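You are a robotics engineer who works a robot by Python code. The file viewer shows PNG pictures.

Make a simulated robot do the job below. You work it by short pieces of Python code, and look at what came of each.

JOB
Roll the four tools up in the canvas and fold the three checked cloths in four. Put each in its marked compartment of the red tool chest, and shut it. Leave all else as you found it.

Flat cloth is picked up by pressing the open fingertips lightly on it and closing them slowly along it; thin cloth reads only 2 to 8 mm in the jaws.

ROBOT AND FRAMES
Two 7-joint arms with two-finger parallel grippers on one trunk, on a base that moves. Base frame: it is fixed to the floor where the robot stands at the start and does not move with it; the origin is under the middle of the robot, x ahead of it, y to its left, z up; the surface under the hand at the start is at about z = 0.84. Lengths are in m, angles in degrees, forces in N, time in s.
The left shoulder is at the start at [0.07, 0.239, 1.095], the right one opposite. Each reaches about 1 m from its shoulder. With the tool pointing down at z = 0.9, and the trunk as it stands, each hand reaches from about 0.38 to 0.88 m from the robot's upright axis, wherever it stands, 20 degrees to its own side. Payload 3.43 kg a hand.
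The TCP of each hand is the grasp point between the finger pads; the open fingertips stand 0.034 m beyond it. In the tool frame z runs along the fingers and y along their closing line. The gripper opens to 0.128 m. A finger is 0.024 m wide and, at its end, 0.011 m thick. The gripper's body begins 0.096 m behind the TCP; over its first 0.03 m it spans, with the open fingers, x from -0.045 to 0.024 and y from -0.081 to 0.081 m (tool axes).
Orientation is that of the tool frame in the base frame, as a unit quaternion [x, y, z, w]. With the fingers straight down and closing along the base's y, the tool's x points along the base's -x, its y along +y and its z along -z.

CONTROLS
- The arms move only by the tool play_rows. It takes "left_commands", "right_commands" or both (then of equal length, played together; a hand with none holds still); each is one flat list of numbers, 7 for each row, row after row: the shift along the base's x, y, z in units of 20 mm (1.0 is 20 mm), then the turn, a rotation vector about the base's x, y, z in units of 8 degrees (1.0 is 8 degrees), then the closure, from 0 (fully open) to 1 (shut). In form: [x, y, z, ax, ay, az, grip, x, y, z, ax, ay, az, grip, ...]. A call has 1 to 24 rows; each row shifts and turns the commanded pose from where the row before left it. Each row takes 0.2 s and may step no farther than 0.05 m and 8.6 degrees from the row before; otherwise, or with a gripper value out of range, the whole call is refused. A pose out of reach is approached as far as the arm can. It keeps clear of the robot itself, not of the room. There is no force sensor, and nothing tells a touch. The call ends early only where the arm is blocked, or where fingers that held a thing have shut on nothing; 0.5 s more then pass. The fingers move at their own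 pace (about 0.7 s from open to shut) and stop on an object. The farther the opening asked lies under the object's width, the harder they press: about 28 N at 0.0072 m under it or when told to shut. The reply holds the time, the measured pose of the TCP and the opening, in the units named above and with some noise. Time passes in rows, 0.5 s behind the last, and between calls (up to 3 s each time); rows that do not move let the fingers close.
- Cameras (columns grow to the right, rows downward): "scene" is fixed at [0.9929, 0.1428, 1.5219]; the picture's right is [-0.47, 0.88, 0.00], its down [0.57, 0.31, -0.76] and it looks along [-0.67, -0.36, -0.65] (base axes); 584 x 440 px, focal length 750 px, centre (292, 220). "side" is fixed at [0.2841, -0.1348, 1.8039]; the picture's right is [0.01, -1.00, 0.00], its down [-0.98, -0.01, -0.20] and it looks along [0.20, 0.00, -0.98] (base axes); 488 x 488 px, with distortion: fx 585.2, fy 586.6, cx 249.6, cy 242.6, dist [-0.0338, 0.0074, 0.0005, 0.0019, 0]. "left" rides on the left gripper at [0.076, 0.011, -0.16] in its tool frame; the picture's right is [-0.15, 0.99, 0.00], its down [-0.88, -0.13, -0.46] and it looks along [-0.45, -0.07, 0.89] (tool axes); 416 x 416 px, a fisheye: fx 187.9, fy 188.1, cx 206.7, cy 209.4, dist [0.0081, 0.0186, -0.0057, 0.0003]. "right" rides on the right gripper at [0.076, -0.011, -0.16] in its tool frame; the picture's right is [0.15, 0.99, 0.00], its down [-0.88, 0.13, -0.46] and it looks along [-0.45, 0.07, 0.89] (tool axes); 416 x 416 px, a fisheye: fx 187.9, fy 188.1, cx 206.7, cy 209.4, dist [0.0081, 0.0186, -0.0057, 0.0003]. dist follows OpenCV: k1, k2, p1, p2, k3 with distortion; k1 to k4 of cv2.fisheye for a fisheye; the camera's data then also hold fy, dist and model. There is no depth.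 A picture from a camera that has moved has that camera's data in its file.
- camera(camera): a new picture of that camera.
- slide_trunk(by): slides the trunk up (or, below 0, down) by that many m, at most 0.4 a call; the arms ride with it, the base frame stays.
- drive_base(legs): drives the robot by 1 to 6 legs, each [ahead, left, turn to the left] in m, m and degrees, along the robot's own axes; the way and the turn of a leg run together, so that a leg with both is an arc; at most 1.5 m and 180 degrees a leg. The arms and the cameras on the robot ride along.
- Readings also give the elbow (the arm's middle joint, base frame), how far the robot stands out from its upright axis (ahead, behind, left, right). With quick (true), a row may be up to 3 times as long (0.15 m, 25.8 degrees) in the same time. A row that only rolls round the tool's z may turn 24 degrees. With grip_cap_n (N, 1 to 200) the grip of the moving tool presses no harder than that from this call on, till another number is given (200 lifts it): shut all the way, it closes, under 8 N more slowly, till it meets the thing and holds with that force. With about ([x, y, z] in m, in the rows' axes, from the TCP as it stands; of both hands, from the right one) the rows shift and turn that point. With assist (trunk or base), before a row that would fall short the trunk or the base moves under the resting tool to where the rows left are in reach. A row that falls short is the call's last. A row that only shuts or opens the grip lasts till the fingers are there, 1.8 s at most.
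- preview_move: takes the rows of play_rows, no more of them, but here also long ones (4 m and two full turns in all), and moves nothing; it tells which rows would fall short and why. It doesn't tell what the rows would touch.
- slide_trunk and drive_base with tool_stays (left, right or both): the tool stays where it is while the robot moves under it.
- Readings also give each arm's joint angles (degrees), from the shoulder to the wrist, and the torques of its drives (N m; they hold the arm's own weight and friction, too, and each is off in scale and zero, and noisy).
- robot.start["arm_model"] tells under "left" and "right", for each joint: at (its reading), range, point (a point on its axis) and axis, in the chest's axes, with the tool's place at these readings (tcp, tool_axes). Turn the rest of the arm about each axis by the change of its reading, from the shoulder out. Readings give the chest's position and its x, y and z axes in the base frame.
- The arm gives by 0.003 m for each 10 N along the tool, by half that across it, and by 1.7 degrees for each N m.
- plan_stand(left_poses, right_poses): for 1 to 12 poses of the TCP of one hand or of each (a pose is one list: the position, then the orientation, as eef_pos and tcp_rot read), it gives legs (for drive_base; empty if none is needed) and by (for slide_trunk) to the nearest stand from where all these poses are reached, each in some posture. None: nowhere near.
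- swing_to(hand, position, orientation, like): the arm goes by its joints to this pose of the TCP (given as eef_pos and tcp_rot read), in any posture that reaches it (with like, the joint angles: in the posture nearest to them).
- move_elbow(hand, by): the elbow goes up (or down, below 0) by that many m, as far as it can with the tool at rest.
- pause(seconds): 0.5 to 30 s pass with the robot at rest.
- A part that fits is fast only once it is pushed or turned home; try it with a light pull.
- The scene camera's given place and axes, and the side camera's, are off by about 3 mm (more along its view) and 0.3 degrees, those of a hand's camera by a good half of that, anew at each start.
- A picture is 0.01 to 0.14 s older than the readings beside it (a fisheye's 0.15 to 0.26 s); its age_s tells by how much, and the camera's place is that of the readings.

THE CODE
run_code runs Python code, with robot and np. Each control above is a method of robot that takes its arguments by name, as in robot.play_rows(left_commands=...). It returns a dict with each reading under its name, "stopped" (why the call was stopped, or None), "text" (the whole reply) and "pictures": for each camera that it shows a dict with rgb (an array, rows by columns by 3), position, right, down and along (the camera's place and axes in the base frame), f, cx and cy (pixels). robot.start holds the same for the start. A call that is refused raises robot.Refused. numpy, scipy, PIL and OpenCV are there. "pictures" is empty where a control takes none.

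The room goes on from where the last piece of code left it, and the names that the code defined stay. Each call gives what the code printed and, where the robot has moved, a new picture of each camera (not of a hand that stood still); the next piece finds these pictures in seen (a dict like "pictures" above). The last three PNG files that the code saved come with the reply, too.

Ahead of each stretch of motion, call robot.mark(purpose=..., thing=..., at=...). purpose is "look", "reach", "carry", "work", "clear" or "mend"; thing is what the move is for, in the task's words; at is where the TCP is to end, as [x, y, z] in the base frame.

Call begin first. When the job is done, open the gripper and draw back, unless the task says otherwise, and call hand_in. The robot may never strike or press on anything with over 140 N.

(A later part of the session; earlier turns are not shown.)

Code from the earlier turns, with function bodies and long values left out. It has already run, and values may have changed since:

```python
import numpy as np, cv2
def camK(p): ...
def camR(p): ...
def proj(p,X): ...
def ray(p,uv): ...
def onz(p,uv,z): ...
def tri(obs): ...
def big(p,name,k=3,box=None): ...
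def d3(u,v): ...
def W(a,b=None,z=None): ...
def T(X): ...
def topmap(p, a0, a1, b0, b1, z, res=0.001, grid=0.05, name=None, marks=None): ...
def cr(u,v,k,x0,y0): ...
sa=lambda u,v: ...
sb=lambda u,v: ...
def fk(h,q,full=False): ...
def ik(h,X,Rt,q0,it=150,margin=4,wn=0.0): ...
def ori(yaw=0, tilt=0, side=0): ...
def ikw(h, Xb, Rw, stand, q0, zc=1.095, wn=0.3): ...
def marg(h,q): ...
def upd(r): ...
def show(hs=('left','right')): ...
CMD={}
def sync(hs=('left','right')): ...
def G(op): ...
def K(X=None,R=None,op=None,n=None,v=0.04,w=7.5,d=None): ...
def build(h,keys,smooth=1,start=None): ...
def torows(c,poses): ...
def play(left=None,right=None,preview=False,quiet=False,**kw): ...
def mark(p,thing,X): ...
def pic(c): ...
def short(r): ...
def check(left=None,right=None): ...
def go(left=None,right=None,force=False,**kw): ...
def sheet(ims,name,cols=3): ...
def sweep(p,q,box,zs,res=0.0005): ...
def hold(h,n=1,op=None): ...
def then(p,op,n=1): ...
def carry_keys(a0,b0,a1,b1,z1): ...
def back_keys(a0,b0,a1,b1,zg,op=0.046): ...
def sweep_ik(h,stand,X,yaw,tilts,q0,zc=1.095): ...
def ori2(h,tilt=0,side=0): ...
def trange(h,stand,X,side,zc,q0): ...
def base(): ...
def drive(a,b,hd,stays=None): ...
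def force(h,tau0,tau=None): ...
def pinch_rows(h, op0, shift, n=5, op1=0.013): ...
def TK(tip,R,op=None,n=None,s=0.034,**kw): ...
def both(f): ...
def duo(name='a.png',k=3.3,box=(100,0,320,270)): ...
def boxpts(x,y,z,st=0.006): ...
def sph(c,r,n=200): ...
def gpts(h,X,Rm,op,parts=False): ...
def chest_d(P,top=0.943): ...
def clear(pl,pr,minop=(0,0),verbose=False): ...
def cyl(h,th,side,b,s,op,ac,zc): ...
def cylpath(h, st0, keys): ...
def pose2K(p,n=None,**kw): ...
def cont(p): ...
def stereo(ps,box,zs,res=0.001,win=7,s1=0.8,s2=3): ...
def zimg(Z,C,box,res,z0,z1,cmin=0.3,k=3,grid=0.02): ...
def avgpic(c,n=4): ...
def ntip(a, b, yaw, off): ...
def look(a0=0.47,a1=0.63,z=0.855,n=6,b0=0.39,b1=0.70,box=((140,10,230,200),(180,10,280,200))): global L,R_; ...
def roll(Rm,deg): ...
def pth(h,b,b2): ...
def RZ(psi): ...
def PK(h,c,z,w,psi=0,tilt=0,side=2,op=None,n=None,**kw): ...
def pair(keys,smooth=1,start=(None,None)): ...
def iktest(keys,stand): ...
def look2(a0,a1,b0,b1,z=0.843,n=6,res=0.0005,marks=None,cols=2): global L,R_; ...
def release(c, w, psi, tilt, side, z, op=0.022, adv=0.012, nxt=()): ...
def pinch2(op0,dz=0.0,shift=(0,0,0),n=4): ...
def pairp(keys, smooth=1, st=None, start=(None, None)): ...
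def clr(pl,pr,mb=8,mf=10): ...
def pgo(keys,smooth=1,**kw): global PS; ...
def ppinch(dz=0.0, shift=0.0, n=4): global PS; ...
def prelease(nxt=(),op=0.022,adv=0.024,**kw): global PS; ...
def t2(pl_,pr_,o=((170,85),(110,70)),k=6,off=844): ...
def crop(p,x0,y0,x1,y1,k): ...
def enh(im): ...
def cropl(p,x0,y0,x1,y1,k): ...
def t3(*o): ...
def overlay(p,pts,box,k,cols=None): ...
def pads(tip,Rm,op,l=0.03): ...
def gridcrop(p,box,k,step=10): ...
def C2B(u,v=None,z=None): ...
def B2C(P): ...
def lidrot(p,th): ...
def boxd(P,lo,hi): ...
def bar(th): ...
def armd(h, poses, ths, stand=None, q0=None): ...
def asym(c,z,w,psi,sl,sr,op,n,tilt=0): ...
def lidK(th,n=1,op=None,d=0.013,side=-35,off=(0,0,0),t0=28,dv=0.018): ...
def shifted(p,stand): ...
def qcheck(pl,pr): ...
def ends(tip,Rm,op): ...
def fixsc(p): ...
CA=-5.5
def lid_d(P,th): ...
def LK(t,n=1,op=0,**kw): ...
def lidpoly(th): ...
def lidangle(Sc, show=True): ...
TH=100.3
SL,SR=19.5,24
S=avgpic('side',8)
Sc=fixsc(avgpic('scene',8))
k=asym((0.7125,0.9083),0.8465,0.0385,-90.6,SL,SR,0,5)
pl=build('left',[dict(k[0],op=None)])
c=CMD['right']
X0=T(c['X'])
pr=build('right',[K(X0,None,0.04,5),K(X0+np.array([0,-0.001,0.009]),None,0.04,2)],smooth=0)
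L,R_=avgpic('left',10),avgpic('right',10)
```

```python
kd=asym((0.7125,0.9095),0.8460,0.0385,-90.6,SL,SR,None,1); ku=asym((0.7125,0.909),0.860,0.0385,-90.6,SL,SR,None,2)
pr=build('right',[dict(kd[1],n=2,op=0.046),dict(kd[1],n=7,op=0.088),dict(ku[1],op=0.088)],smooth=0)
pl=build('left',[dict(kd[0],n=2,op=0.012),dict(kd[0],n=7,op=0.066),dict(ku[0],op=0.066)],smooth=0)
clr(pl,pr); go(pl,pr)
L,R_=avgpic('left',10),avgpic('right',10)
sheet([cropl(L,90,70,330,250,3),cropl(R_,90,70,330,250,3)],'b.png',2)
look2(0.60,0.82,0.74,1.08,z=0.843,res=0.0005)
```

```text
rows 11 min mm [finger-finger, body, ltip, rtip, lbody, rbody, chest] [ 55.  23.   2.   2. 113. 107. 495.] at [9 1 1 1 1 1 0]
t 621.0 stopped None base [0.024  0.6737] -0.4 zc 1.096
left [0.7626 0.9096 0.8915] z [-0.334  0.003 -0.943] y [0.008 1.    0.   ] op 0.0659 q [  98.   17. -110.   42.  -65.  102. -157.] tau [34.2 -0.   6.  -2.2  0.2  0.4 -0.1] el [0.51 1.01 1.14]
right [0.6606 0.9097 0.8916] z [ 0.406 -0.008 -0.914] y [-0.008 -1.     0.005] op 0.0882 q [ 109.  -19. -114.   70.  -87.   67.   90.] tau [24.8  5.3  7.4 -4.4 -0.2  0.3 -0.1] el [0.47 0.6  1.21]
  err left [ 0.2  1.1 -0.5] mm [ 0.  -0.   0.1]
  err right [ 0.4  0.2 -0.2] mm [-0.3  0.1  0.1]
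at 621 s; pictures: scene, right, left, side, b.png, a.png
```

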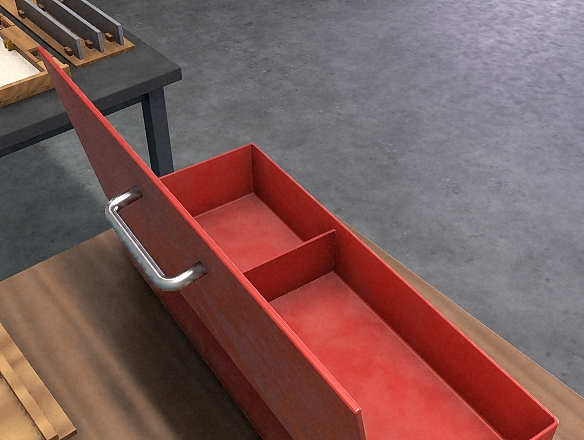

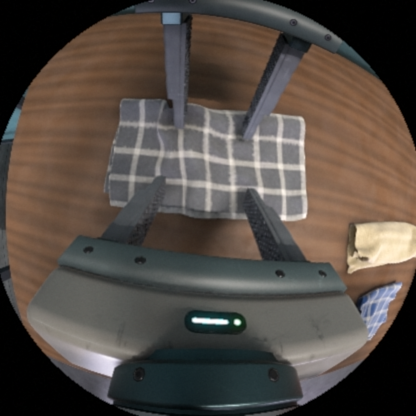

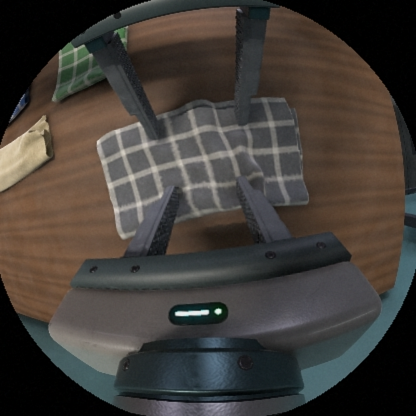

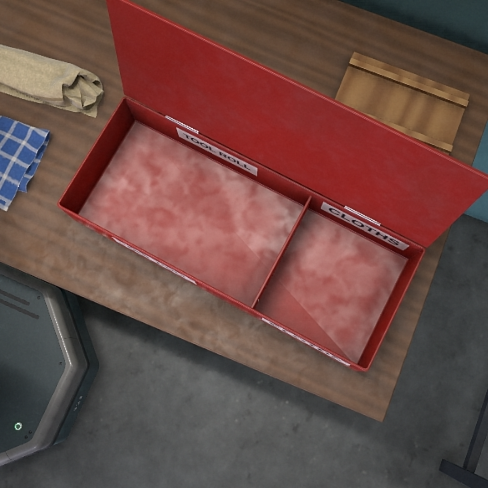

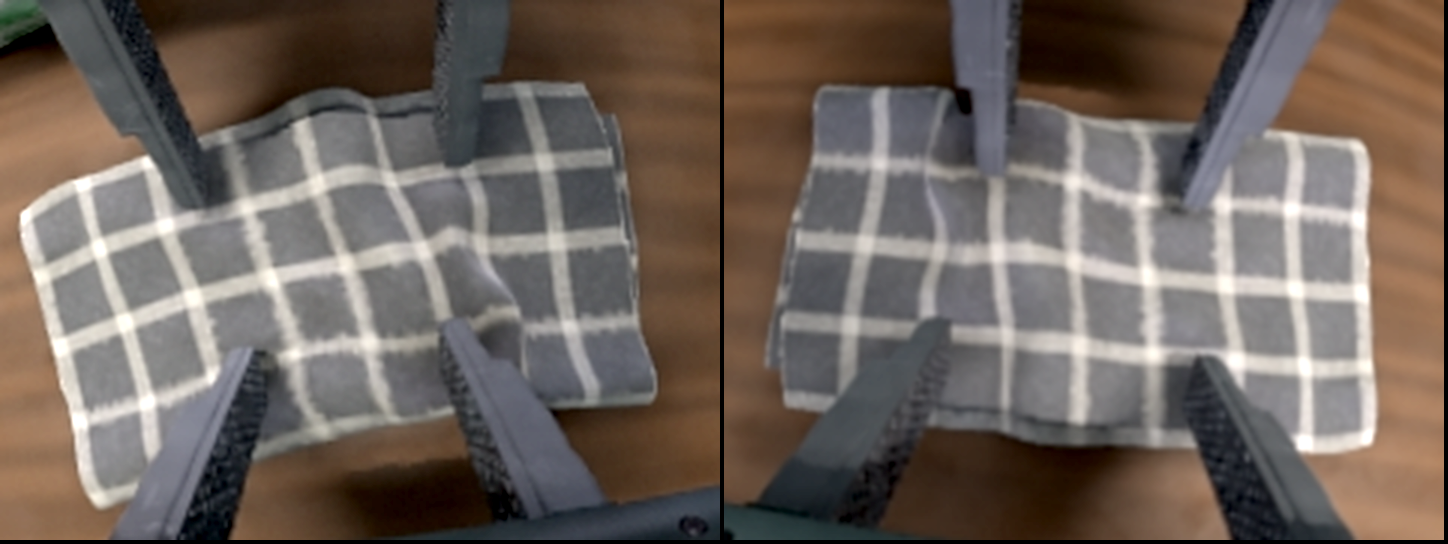

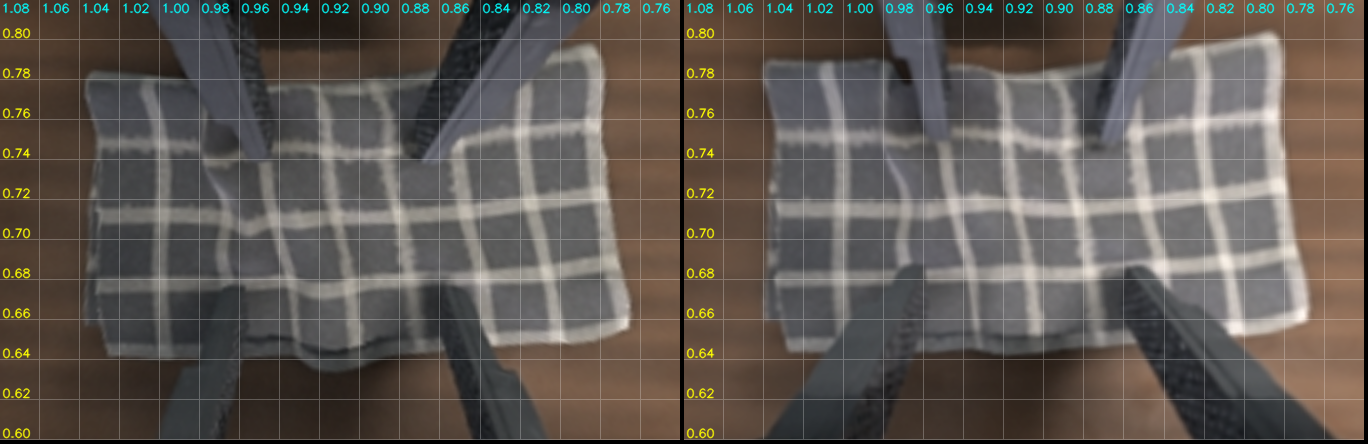

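```python
SL,SR=18,25
def gk(z,n,ops): 
    k=asym((0.7195,0.9064),z,0.0385,-81.5,SL,SR,None,n); return dict(k[0],op=ops[0]),dict(k[1],op=ops[1])
k0=gk(0.859,3,(0.058,0.056)); k1=gk(0.851,1,(0.058,0.056)); k2=gk(0.8445,2,(0.058,0.056))
pl=build('left',[k0[0],k1[0],k2[0]]); pr=build('right',[k0[1],k1[1],k2[1]]); clr(pl,pr)
mark('mend','grey checked cloth',(0.7195,0.9064,0.877)); go(pl,pr)
L,R_=avgpic('left',6),avgpic('right',6)
sheet([cropl(L,90,70,330,250,3),cropl(R_,90,70,330,250,3)],'b.png',2)
```

```text
rows 7 min mm [finger-finger, body, ltip, rtip, lbody, rbody, chest] [ 54.  21.   0.   0. 114. 104. 475.] at [1 3 6 6 6 6 6]
t 622.7 stopped None base [0.024  0.6737] -0.4 zc 1.0948
left [0.7681 0.9145 0.8783] z [-0.307 -0.045 -0.951] y [-0.146  0.989  0.001] op 0.058 q [  98.   18. -111.   42.  -62.   98. -150.] tau [32.   0.5  6.2 -1.7  0.2 -0.1  0. ] el [0.51 1.02 1.14]
right [0.6681 0.8987 0.878 ] z [ 0.416  0.061 -0.907] y [ 0.149 -0.989  0.002] op 0.056 q [ 108.  -15. -115.   75.  -90.   62.   84.] tau [22.9  4.1  6.4 -3.1 -0.1  0.   0. ] el [0.49 0.57 1.21]
  err left [0.2 0.9 1.9] mm [ 0.   0.1 -0.1]
  err right [0.9 0.1 1.7] mm [-0.1  0.1  0.1]
at 623 s; pictures: scene, right, left, side, b.png
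```

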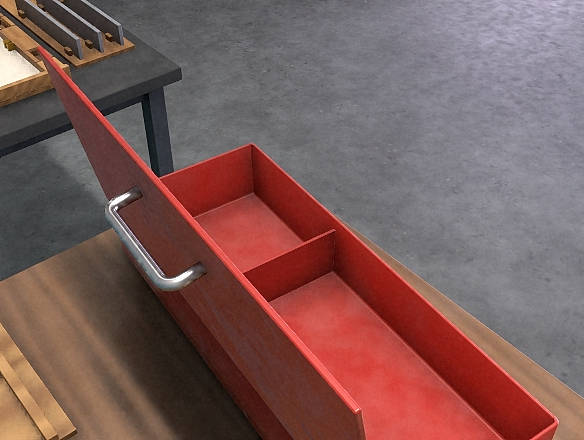

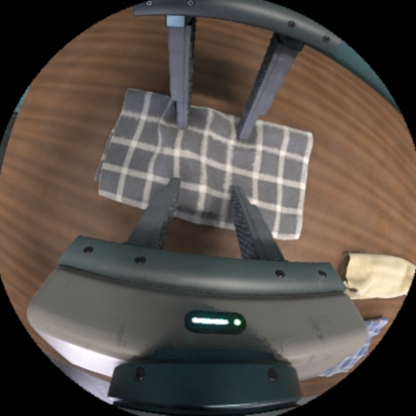

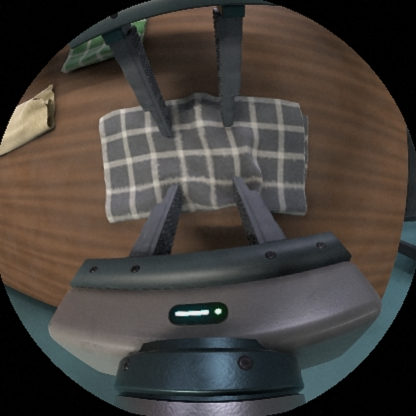

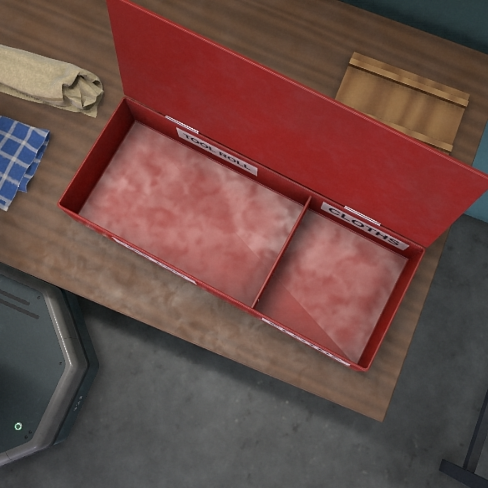

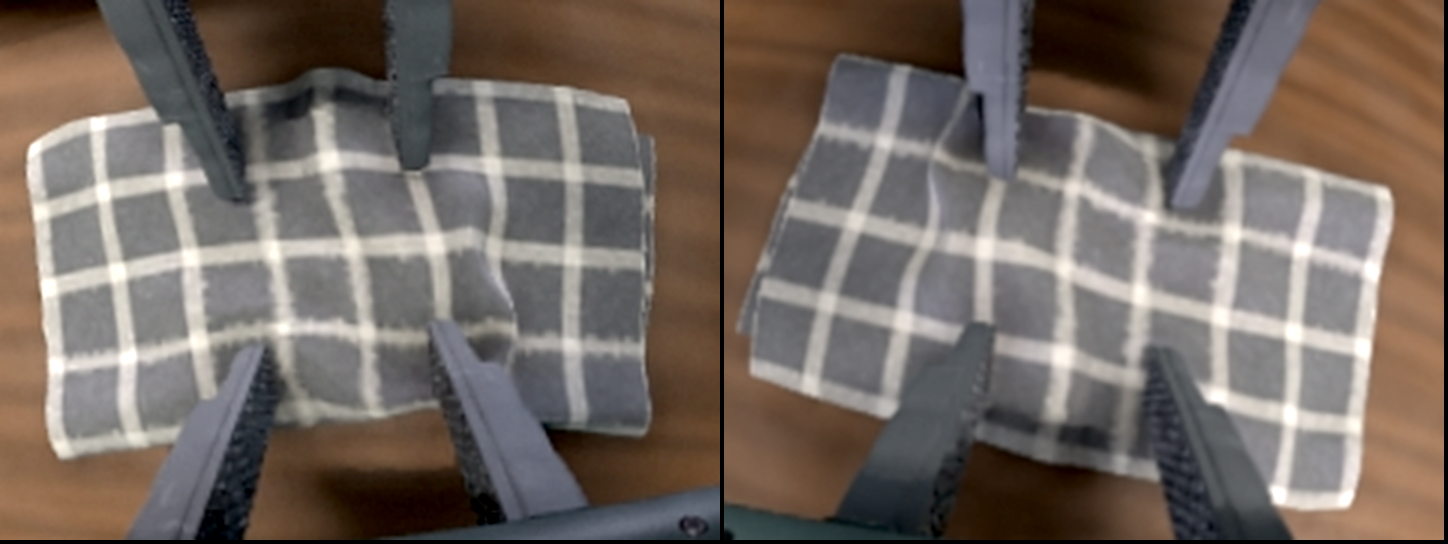

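```python
go(pinch_rows('left',0.058,(0,0,0),9),pinch_rows('right',0.056,(0,0,0),9))
L,R_=avgpic('left',6),avgpic('right',6)
sheet([cropl(L,110,70,310,250,3.6),cropl(R_,110,70,310,250,3.6)],'b.png',2)
```

```text
t 630.8 stopped None base [0.024  0.6737] -0.4 zc 1.0947
left [0.7688 0.9147 0.8781] z [-0.311 -0.046 -0.949] y [-0.15   0.989  0.001] op 0.0038 q [  97.   18. -111.   41.  -62.   99. -150.] tau [30.7  0.1  5.1 -2.6  0.2 -0.5 -0.1] el [0.51 1.02 1.14]
right [0.6679 0.8992 0.8779] z [ 0.42   0.062 -0.905] y [ 0.149 -0.989  0.001] op 0.004 q [ 108.  -15. -115.   75.  -91.   62.   84.] tau [23.7  3.9  6.8 -3.2 -0.1  0.2  0. ] el [0.49 0.57 1.21]
  err left [0.9 1.1 1.7] mm [0.  0.3 0.1]
  err right [0.7 0.6 1.6] mm [-0.  -0.1  0.1]
at 631 s; pictures: scene, right, left, side, b.png
```

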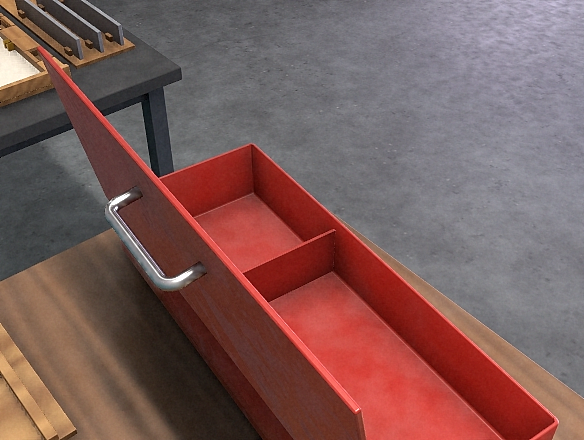

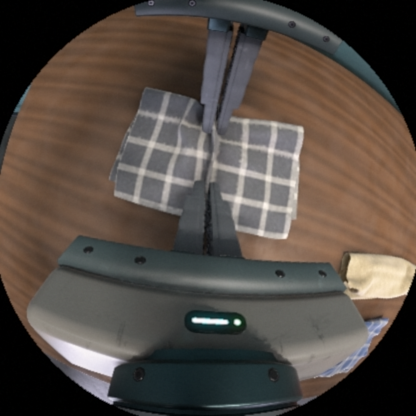

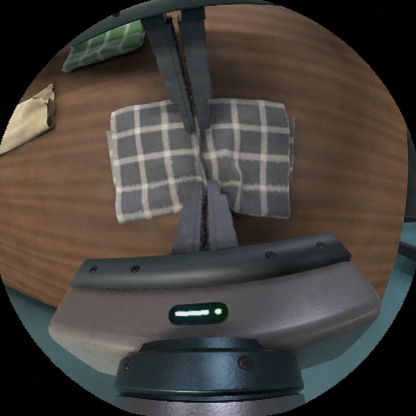

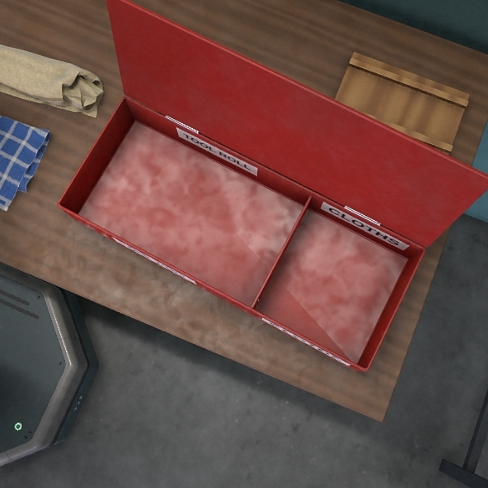

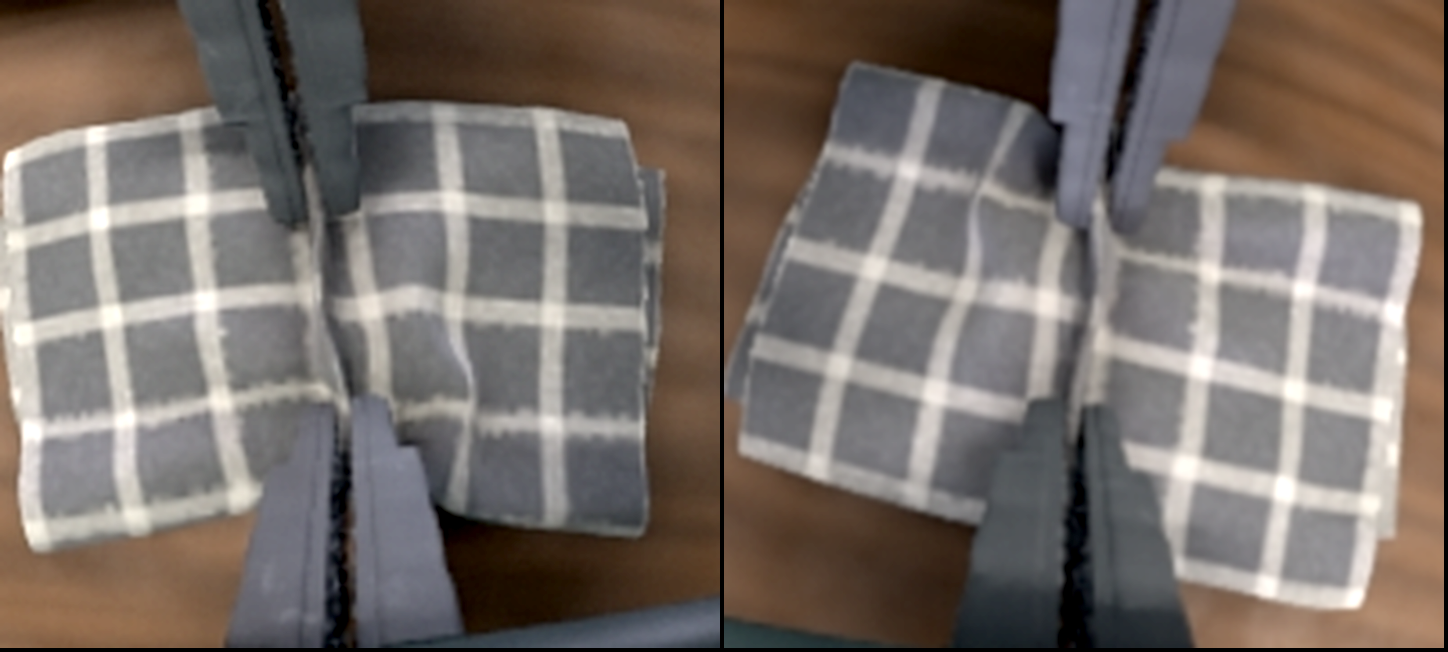

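```python
S=avgpic('side',8); Sc=fixsc(avgpic('scene',8))
sheet([gridcrop(S,(240,180,440,385),4,20),gridcrop(Sc,(150,130,350,320),4,20)],'a.png',2)
def ctop(p,z,res=0.0005,box=(-0.13,0.13,-0.29,0.29),grid=0.02):
    u0,u1,v0,v1=box; U=u1-(np.arange(int(round((u1-u0)/res)))+.5)*res; V=v1-(np.arange(int(round((v1-v0)/res)))+.5)*res
    UU,VV=np.meshgrid(U,V,indexing='ij'); uv=proj(p,W(C2B(np.stack([UU,VV,np.full_like(UU,z)],-1)))).astype(np.float32)
    im=np.ascontiguousarray(cv2.remap(p['rgb'],uv[...,0],uv[...,1],cv2.INTER_CUBIC)); ov=im.copy()
    us=np.arange(np.ceil(u0/grid-1e-6)*grid,u1,grid); vs=np.arange(np.ceil(v0/grid-1e-6)*grid,v1,grid)
    for u in us: y=int(round((u1-u)/res-.5)); cv2.line(ov,(0,y),(im.shape[1],y),(255,255,255),1)
    for v in vs: x=int(round((v1-v)/res-.5)); cv2.line(ov,(x,0),(x,im.shape[0]),(255,255,255),1)
    im=cv2.addWeighted(im,0.8,ov,0.2,0)
    for u in us: cv2.putText(im,f'{u:.2f}',(2,int(round((u1-u)/res))-2),0,0.38,(255,255,0),1,cv2.LINE_AA)
    for v in vs: cv2.putText(im,f'{v*100:.0f}',(int(round((v1-v)/res))+2,12),0,0.38,(0,255,255),1,cv2.LINE_AA)
    return im
sheet([ctop(S,0.930),ctop(Sc,0.930)],'b.png',1)
```

```text
at 631 s; pictures: a.png, b.png
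```

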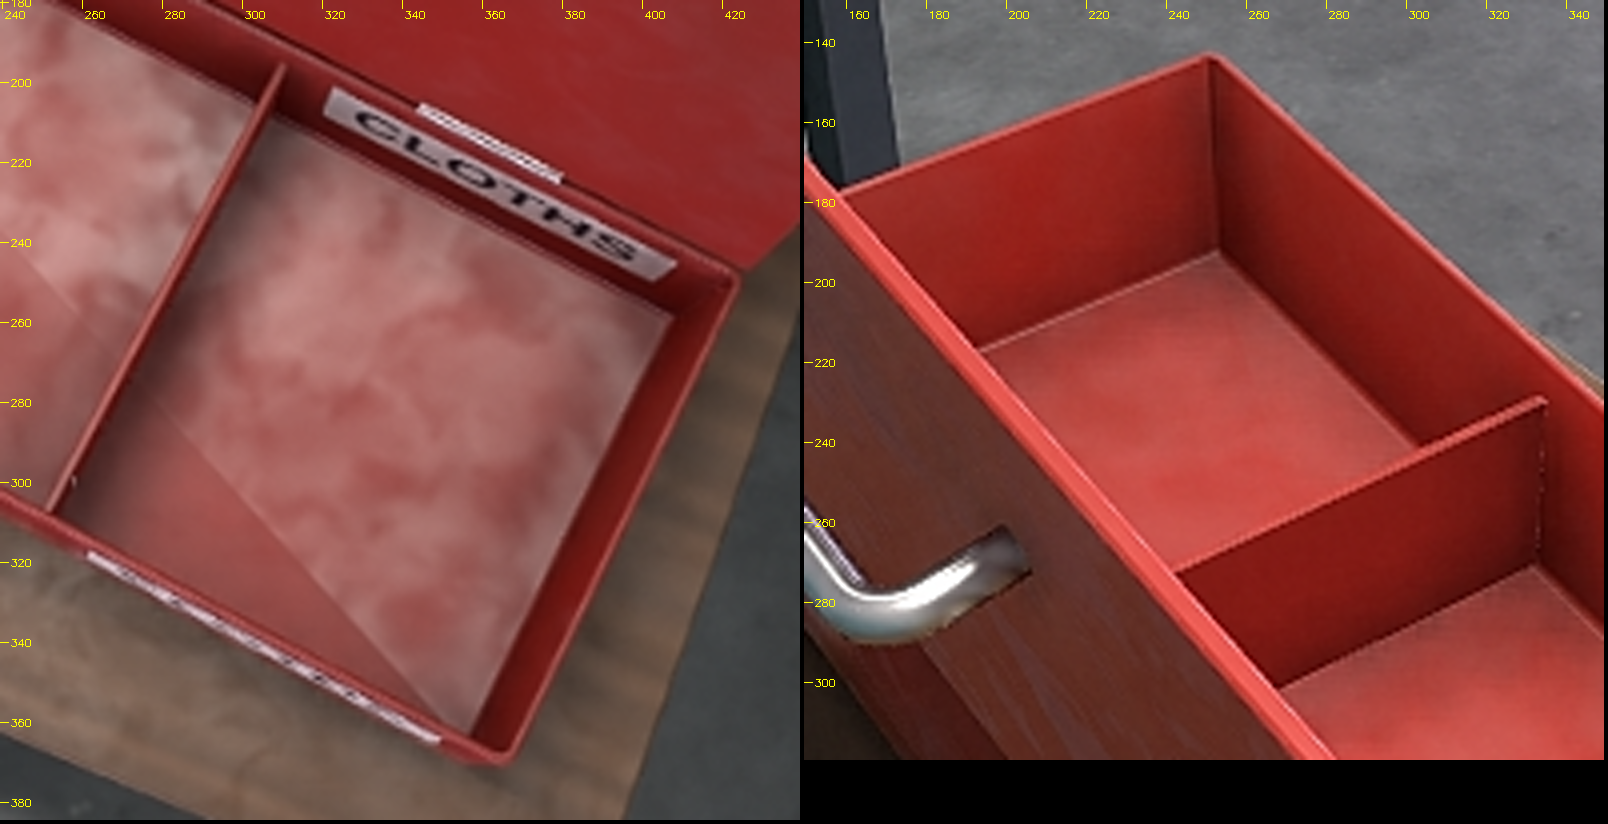

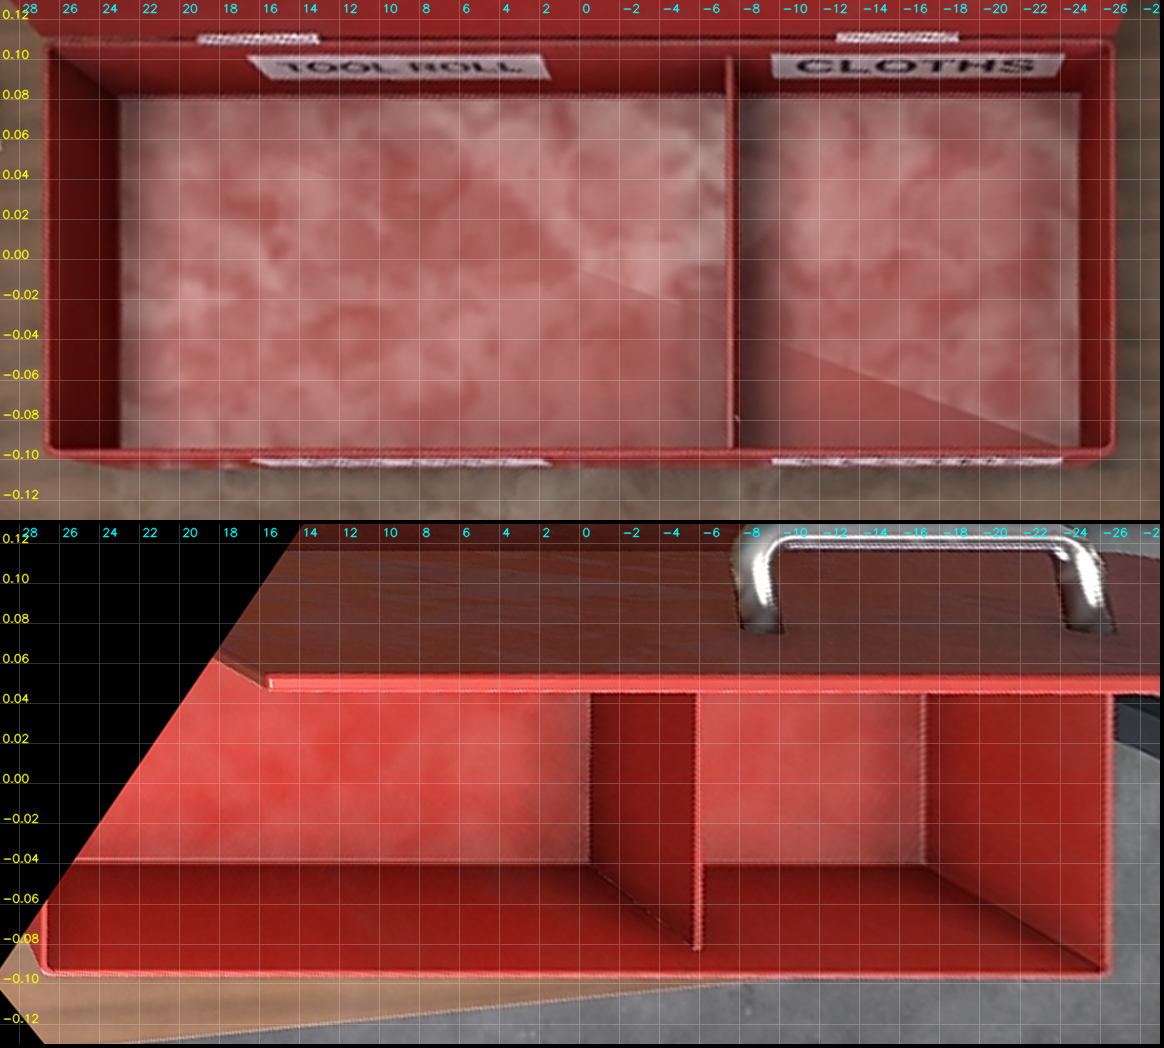

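```python
src='''
WALLS=[((-0.098,-0.267,0.84),(-0.094,0.267,0.931)),((0.106,-0.267,0.84),(0.113,0.267,0.934)),((-0.098,-0.267,0.84),(0.11,-0.263,0.931)),((-0.098,0.263,0.84),(0.11,0.267,0.931)),((-0.098,-0.078,0.84),(0.11,-0.074,0.913))]
def chest_d(P,top=None):
    Q=B2C(P); return min(min(boxd(Q,lo,hi).min() for lo,hi in WALLS),lid_d(P,TH).min())
def chest_parts(pl,pr):
    out=[]
    for L_,R__ in zip(pl,pr):
        P=np.vstack([gpts('left',L_[0],L_[1],0.128*(1-L_[2])),gpts('right',R__[0],R__[1],0.128*(1-R__[2]))]); Q=B2C(P)
        out.append([boxd(Q,lo,hi).min() for lo,hi in WALLS]+[lid_d(P,TH).min(),P[:,2].min()-0.845])
    out=np.array(out)*1e3; print('near far right left divider lid floor',out.min(0).round(0),'at',out.argmin(0))
def CK(u,v,z,tilt,n,**kw): return dict(dict(c=C2B(u,v,0)[:2],z=z,psi=CA,tilt=tilt,n=n),**kw)
'''
open('lib2.py','a').write(src); exec(src)
VC=-0.1705
def laykeys(dz=0,v=VC): return [CK(0.045,v,1.065+dz,22,0),CK(0.062,v,1.015+dz,26,3),CK(0.088,v,0.966+dz,27,3),CK(0.03,v,0.935+dz,23,3),CK(-0.028,v,0.878+dz,15,4),CK(-0.042,v,0.864+dz,12,2)]
PS=dict(c=np.array([0.7195,0.9064]),z=0.8445,w=0.0385,psi=-81.5,tilt=0,side=21.5,op=0)
lift=[dict(c=(0.69,0.895),z=0.985,psi=-68,n=5),dict(c=(0.60,0.78),z=1.04,psi=-36,tilt=5,n=5),dict(c=(0.52,0.60),z=1.07,psi=CA,tilt=12,n=6)]
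(pl,pr),st=pairp(lift); clear(pl,pr); print(qcheck(pl,pr))
for stand in ((0.0,0.28),(0.0,0.22),(-0.02,0.22),(-0.02,0.15),(0.015,0.22)):
    a0,b0,_=base(); st2=dict(st,c=st['c']+np.array([stand[0]-a0,stand[1]-b0]))
    ks=laykeys(); ks[0]['n']=6
    start=[cont(shifted(p,(2*a0-stand[0],2*b0-stand[1]))) for p in (pl,pr)]
    (ql,qr),_=pairp(ks,st=st2,start=start)
    print(stand,qcheck(pl[3::4]+shifted(ql,stand),pr[3::4]+shifted(qr,stand)))
chest_parts(ql,qr)
```

```text
rows 17 min mm [finger-finger, body, ltip, rtip, lbody, rbody, chest] [ 55.  21.  14.  14. 125. 121. 196.] at [ 5  0  0  0  0  0 16]
OK
(0.0, 0.28) OK
(0.0, 0.22) OK
(-0.02, 0.22) OK
(-0.02, 0.15) OK
(0.015, 0.22) OK
near far right left divider lid floor [ 20.  32.  12. 210.  19.  22.  12.] at [21 12 21  0 21 11 21]
at 631 s; pictures: scene, side
```

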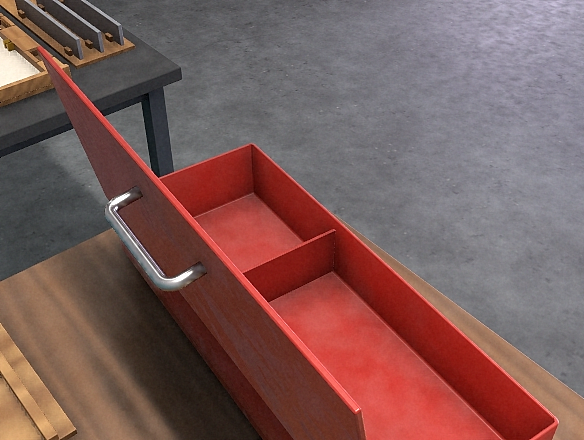

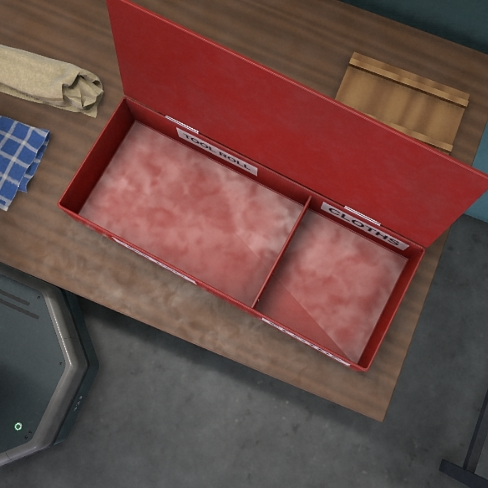

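```python
mark('work','grey checked cloth',(0.52,0.60,1.10))
pgo(lift)
mark('carry','grey checked cloth',(0.50,0.17,1.10))
drive(0.0,0.25,0)
def getPS(**kw):
    global PS
    tp={h:T(CMD[h]['X']+0.034*CMD[h]['R'][:,2]) for h in ('left','right')}
    d=tp['left']-tp['right']; m=(tp['left']+tp['right'])/2
    PS=dict(PS,c=m[:2],z=m[2],w=np.linalg.norm(d)/2,psi=np.degrees(np.arctan2(-d[0],d[1])),**kw); print(PS)
getPS()
L,R_=avgpic('left',4),avgpic('right',4); Sc=fixsc(avgpic('scene',2))
sheet([cropl(L,110,70,310,250,3.6),cropl(R_,110,70,310,250,3.6)],'b.png',2)
```

```text
rows 17 min mm [finger-finger, body, ltip, rtip, lbody, rbody, chest] [ 55.  21.  14.  14. 125. 121. 196.] at [ 5  0  0  0  0  0 16]
t 635.6 stopped None base [0.0239 0.6737] -0.4 zc 1.0949
left [0.5182 0.6521 1.1011] z [ 0.158 -0.388 -0.908] y [-0.973  0.095 -0.21 ] op 0.0036 q [ 139.   24. -113.  116.  -54.   49.  -19.] tau [19.6  0.4  7.2 -6.  -0.3 -0.5 -0. ] el [0.37 1.06 1.39]
right [0.5096 0.5496 1.1012] z [ 0.231  0.344 -0.91 ] y [ 0.973 -0.1    0.209] op 0.004 q [122.  46. -90. 125. -69.  74.  -6.] tau [18.6 -5.5  8.1 -3.7 -0.  -0.2  0.1] el [0.36 0.15 1.26]
  err left [-0.1  0.8  0.2] mm [-0.3 -0.1 -0.2]
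  err right [ 1.  -0.3  0.3] mm [-0.  -0.1 -0.4]
t 638.9 stopped None base [0.0009 0.2513] -0.2 zc 1.0949
left [0.4937 0.2267 1.1007] z [ 0.156 -0.385 -0.91 ] y [-0.973  0.096 -0.208] op 0.0036 q [ 139.   24. -113.  115.  -54.   50.  -19.] tau [21.4  0.4  6.9 -6.5 -0.  -0.6  0. ] el [0.35 0.63 1.39]
right [0.4844 0.1243 1.1011] z [ 0.231  0.344 -0.91 ] y [ 0.973 -0.1    0.209] op 0.004 q [122.  46. -90. 125. -69.  74.  -6.] tau [17.7 -5.   8.  -3.7  0.  -0.3  0. ] el [ 0.34 -0.28  1.26]
{'c': array([0.4957, 0.1748]), 'z': np.float64(1.069962443757713), 'w': np.float64(0.03893732039727182), 'psi': np.float64(-4.99727691816935), 'tilt': 12, 'side': 21.5, 'op': 0}
at 639 s; pictures: scene, right, left, side, b.png
```

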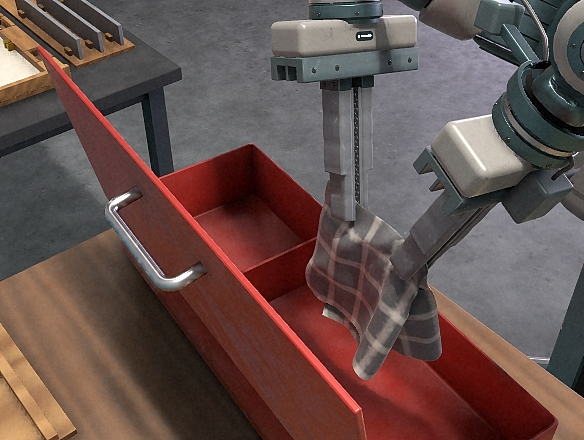

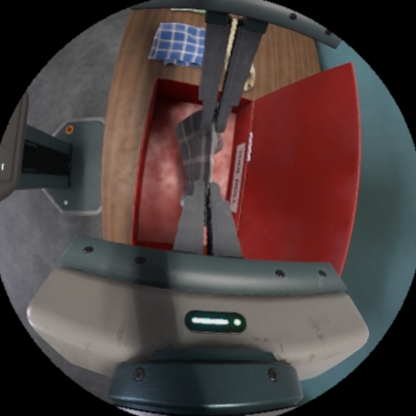

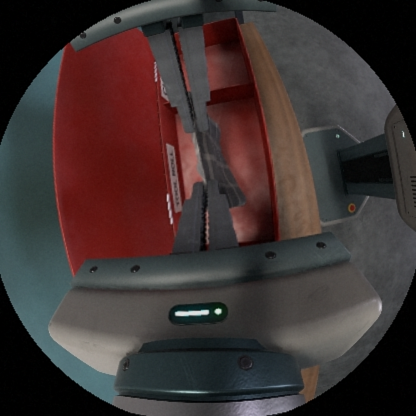

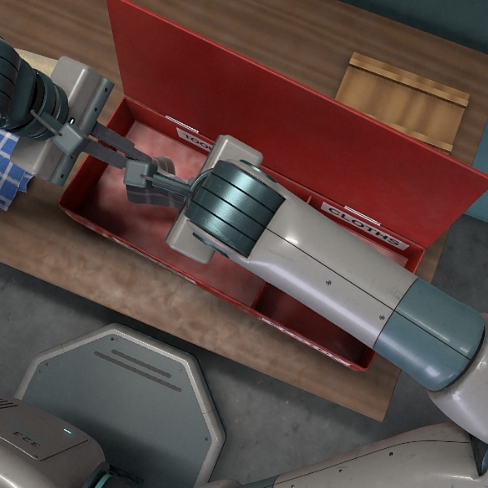

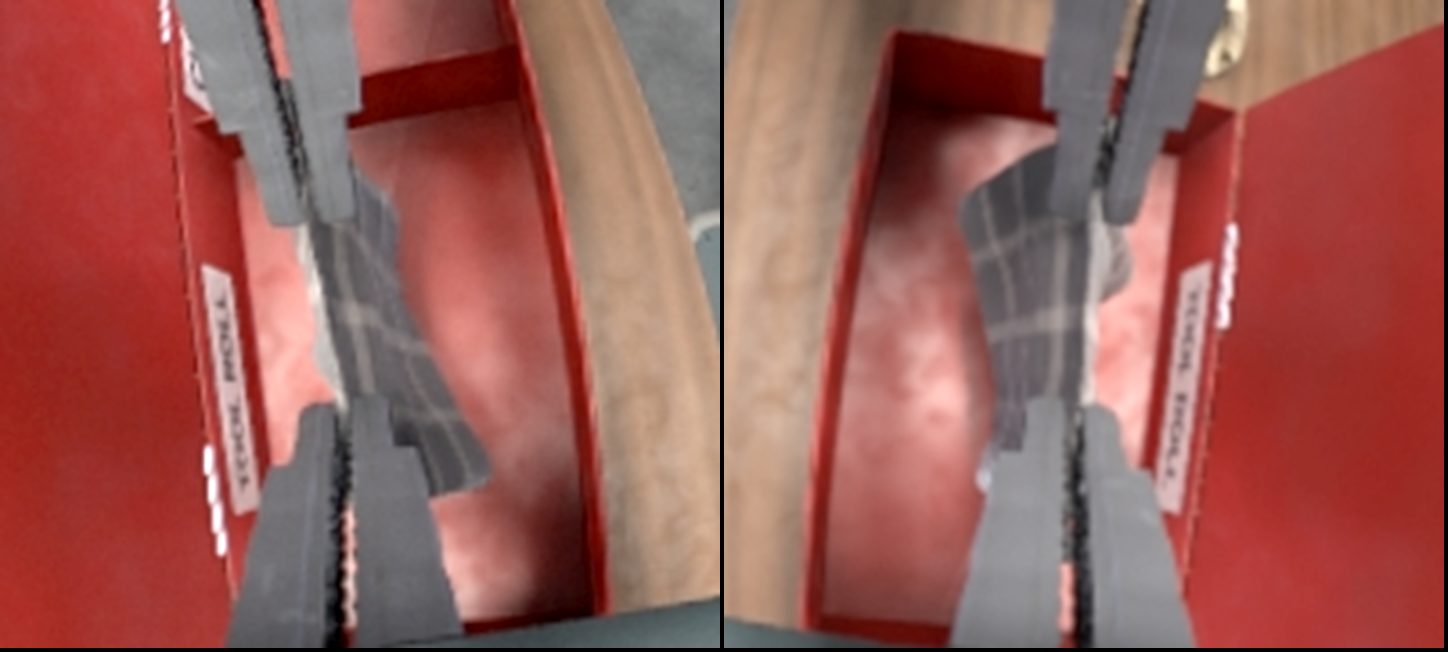

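```python
t3((Sc,(438,357)),(L,(246,203)),(R_,(176,127)))
PS['w']=0.0385
VG=-0.166
ks=[CK(0.03,-0.05,1.07,26,5),CK(0.05,VG,1.05,38,4)]
(pl,pr),_=pairp(ks); chest_parts(pl,pr)
mark('carry','grey checked cloth',C2B(0.03,VG,1.075)); pgo(ks)
L,R_=avgpic('left',4),avgpic('right',4); Sc=fixsc(avgpic('scene',2))
sheet([cropl(L,110,70,310,250,3.6),cropl(R_,110,70,310,250,3.6)],'b.png',2)
```

```text
[0.4673 0.244  0.9502] [0.0016, 0.0013, 0.0019]
near far right left divider lid floor [155. 123. 119. 186. 132.  69. 195.] at [0 9 9 0 8 9 9]
rows 10 min mm [finger-finger, body, ltip, rtip, lbody, rbody, chest] [ 55.  21. 200. 200. 252. 252.  69.] at [1 1 9 9 9 9 9]
t 641.9 stopped None base [0.0009 0.2513] -0.2 zc 1.0948
left [ 0.5134 -0.0395  1.0747] z [ 0.536 -0.419 -0.733] y [-0.785  0.073 -0.615] op 0.0036 q [ 143.  -14. -115.   99.  -88.   36.   20.] tau [18.4 13.   5.2 -6.4 -0.5 -0.2 -0. ] el [0.33 0.35 1.41]
right [ 0.5031 -0.1409  1.0744] z [ 0.607  0.307 -0.733] y [ 0.784 -0.077  0.616] op 0.004 q [118.  86. -89. 130. -84.  70. -45.] tau [ 9.2 -9.1  8.3 -1.9 -0.2 -0.6 -0. ] el [ 0.12 -0.42  1.12]
  err left [ 0.6  0.5 -0.2] mm [-0.1  0.   0.1]
  err right [ 0.1  0.5 -0.5] mm [-0.1 -0.  -0.1]
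at 644 s; pictures: scene, right, left, side, b.png
```

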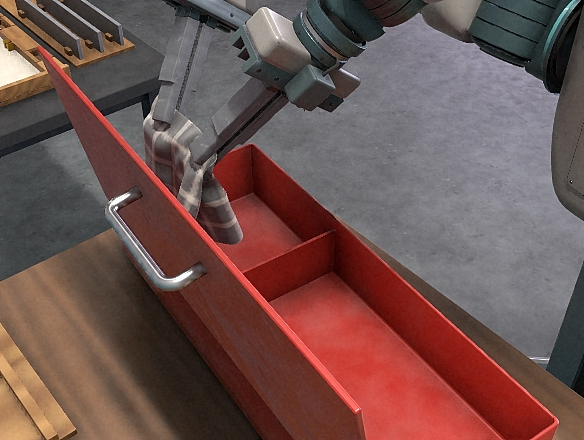

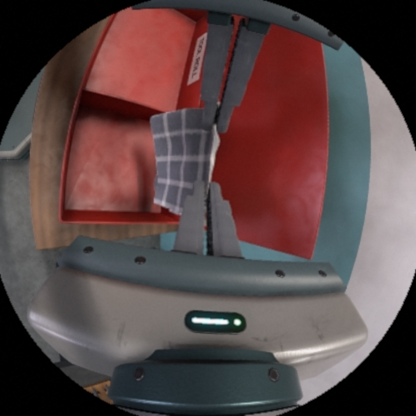

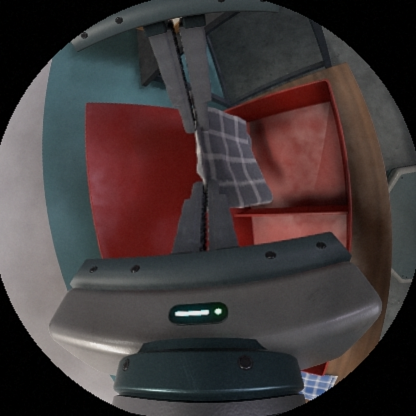

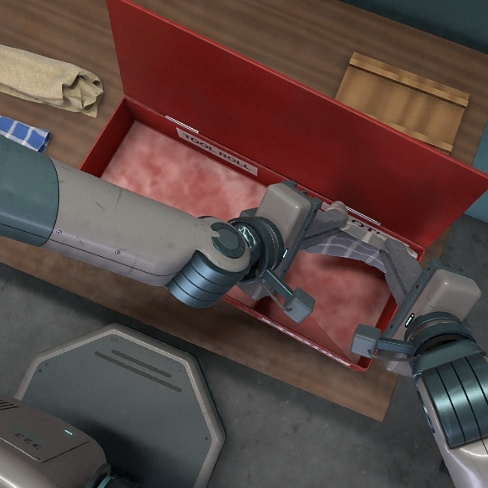

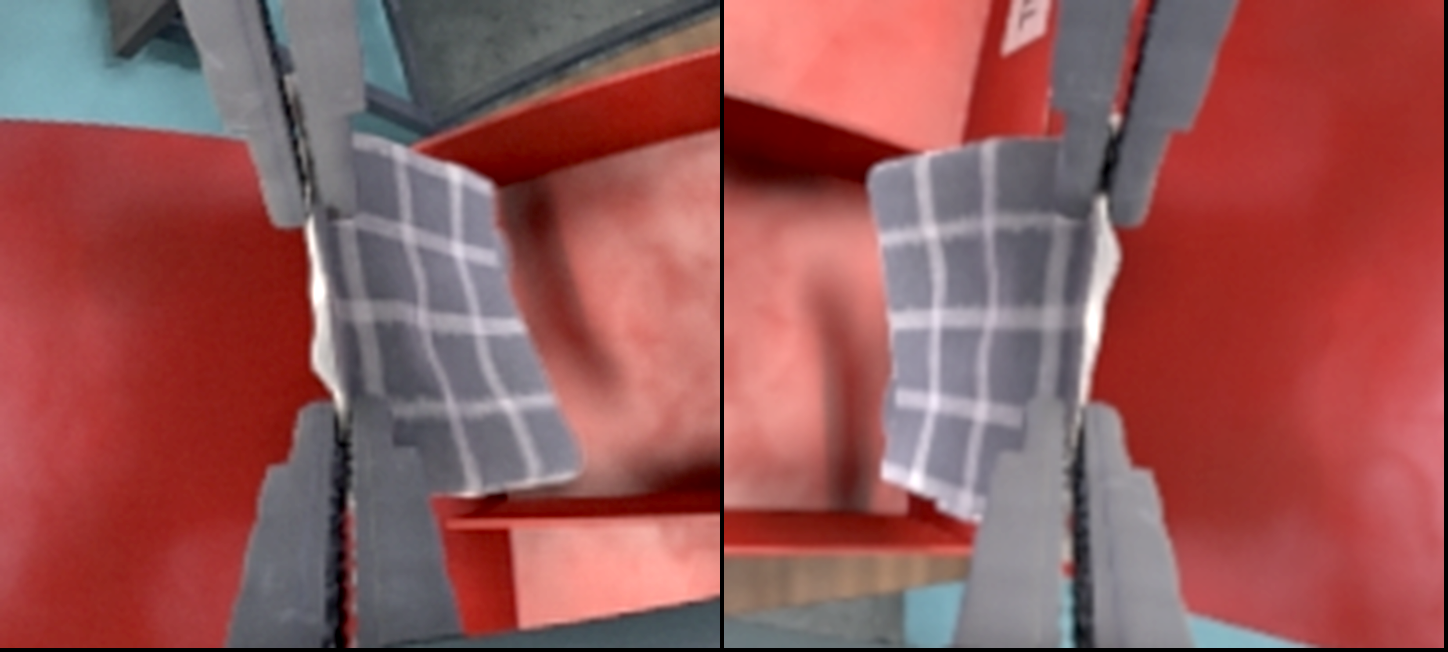

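```python
def lp(x,y): return (110+x/3.6,70+y/3.6)
def rp(x,y): return (110+(x-724)/3.6,70+y/3.6)
def t3c(*o):
    X,e=tri(o); print(B2C(T(X)).round(4),e)
t3c((L,lp(580,472)),(R_,rp(870,172)),(Sc,(241,240)))
t3c((L,lp(556,402)),(R_,rp(880,240)))
t3c((L,lp(527,327)),(R_,rp(892,322)))
t3c((L,lp(497,259)),(R_,rp(897,398)))
t3c((L,lp(494,187)),(R_,rp(883,472)))
sheet([crop(Sc,130,90,270,260,5)],'a.png',1)
```

```text
[ 0.0199 -0.1011  0.9338] [0.0036, 0.0039, 0.0004]
[ 0.0259 -0.1319  0.9408] [0.0022, 0.0022]
[ 0.037  -0.1655  0.939 ] [0.0007, 0.0007]
[ 0.0445 -0.1976  0.9407] [0.0015, 0.0015]
[ 0.0401 -0.2298  0.9426] [0.0004, 0.0004]
at 644 s; pictures: a.png
```

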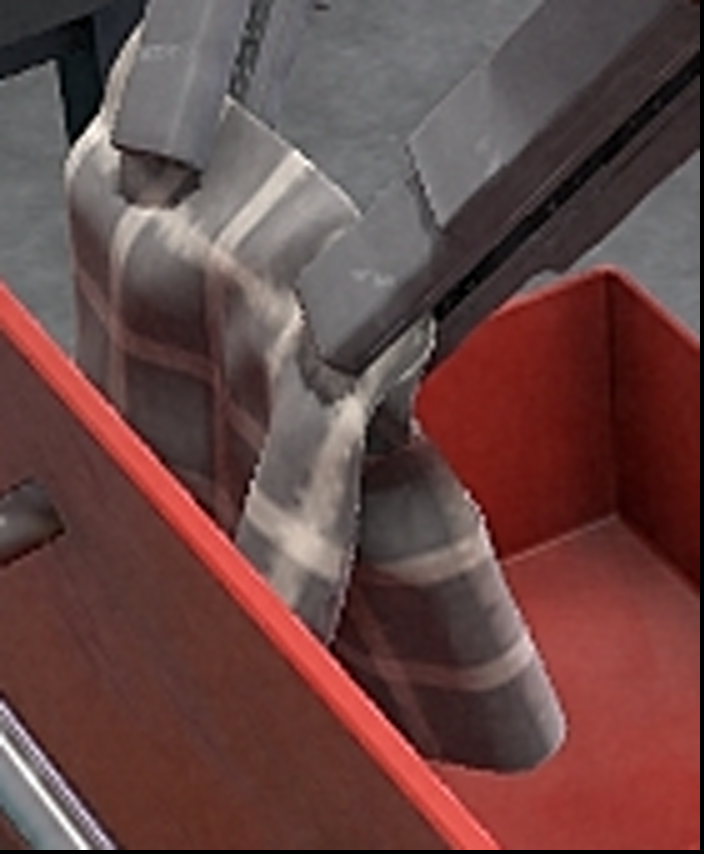

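```python
ks=[CK(0.053,VG,1.018,38,2),CK(0.092,VG,0.972,40,3),CK(0.092,VG,0.959,40,2),CK(0.042,VG,0.950,37,3),CK(0.002,VG,0.919,28,3),CK(-0.036,VG,0.878,16,3),CK(-0.047,VG,0.864,12,2)]
(pl,pr),_=pairp(ks); chest_parts(pl,pr)
mark('carry','grey checked cloth',C2B(-0.054,VG,0.895)); pgo(ks)
L,R_=avgpic('left',8),avgpic('right',8)
sheet([cropl(L,90,70,290,250,3.6),cropl(R_,130,70,330,250,3.6)],'b.png',2)
BX=(-0.11,0.12,-0.28,-0.06)
sheet([ctop(x,0.851,0.0004,BX) for x in (L,R_)],'a.png',2)
```

```text
near far right left divider lid floor [ 15.  26.  16. 282.  14.  13.  12.] at [18  6 18 18 18  6 18]
rows 19 min mm [finger-finger, body, ltip, rtip, lbody, rbody, chest] [ 55.  21.  17.  17. 118. 118.  13.] at [ 5  5 18 18 18 18  6]
t 648.0 stopped None base [0.0008 0.2513] -0.2 zc 1.0948
left [ 0.4289 -0.0315  0.8949] z [ 0.157 -0.384 -0.91 ] y [-0.974  0.092 -0.207] op 0.0036 q [ 116.  -13. -110.  103.  -91.   44.   23.] tau [22.2  7.2  8.8 -3.3 -0.2 -0.4 -0.1] el [0.45 0.36 1.26]
right [ 0.4194 -0.1332  0.8949] z [ 0.226  0.346 -0.911] y [ 0.974 -0.092  0.206] op 0.004 q [101.  91. -98. 134. -82.  69. -44.] tau [ 7.5 -4.9  8.3 -0.   0.3 -0.2  0. ] el [ 0.1  -0.42  1.1 ]
  err left [-0.1  0.4 -0. ] mm [-0.1  0.1  0.1]
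  err right [ 0.2  0.2 -0. ] mm [-0.1  0.1  0.1]
at 648 s; pictures: scene, right, left, side, b.png, a.png
```

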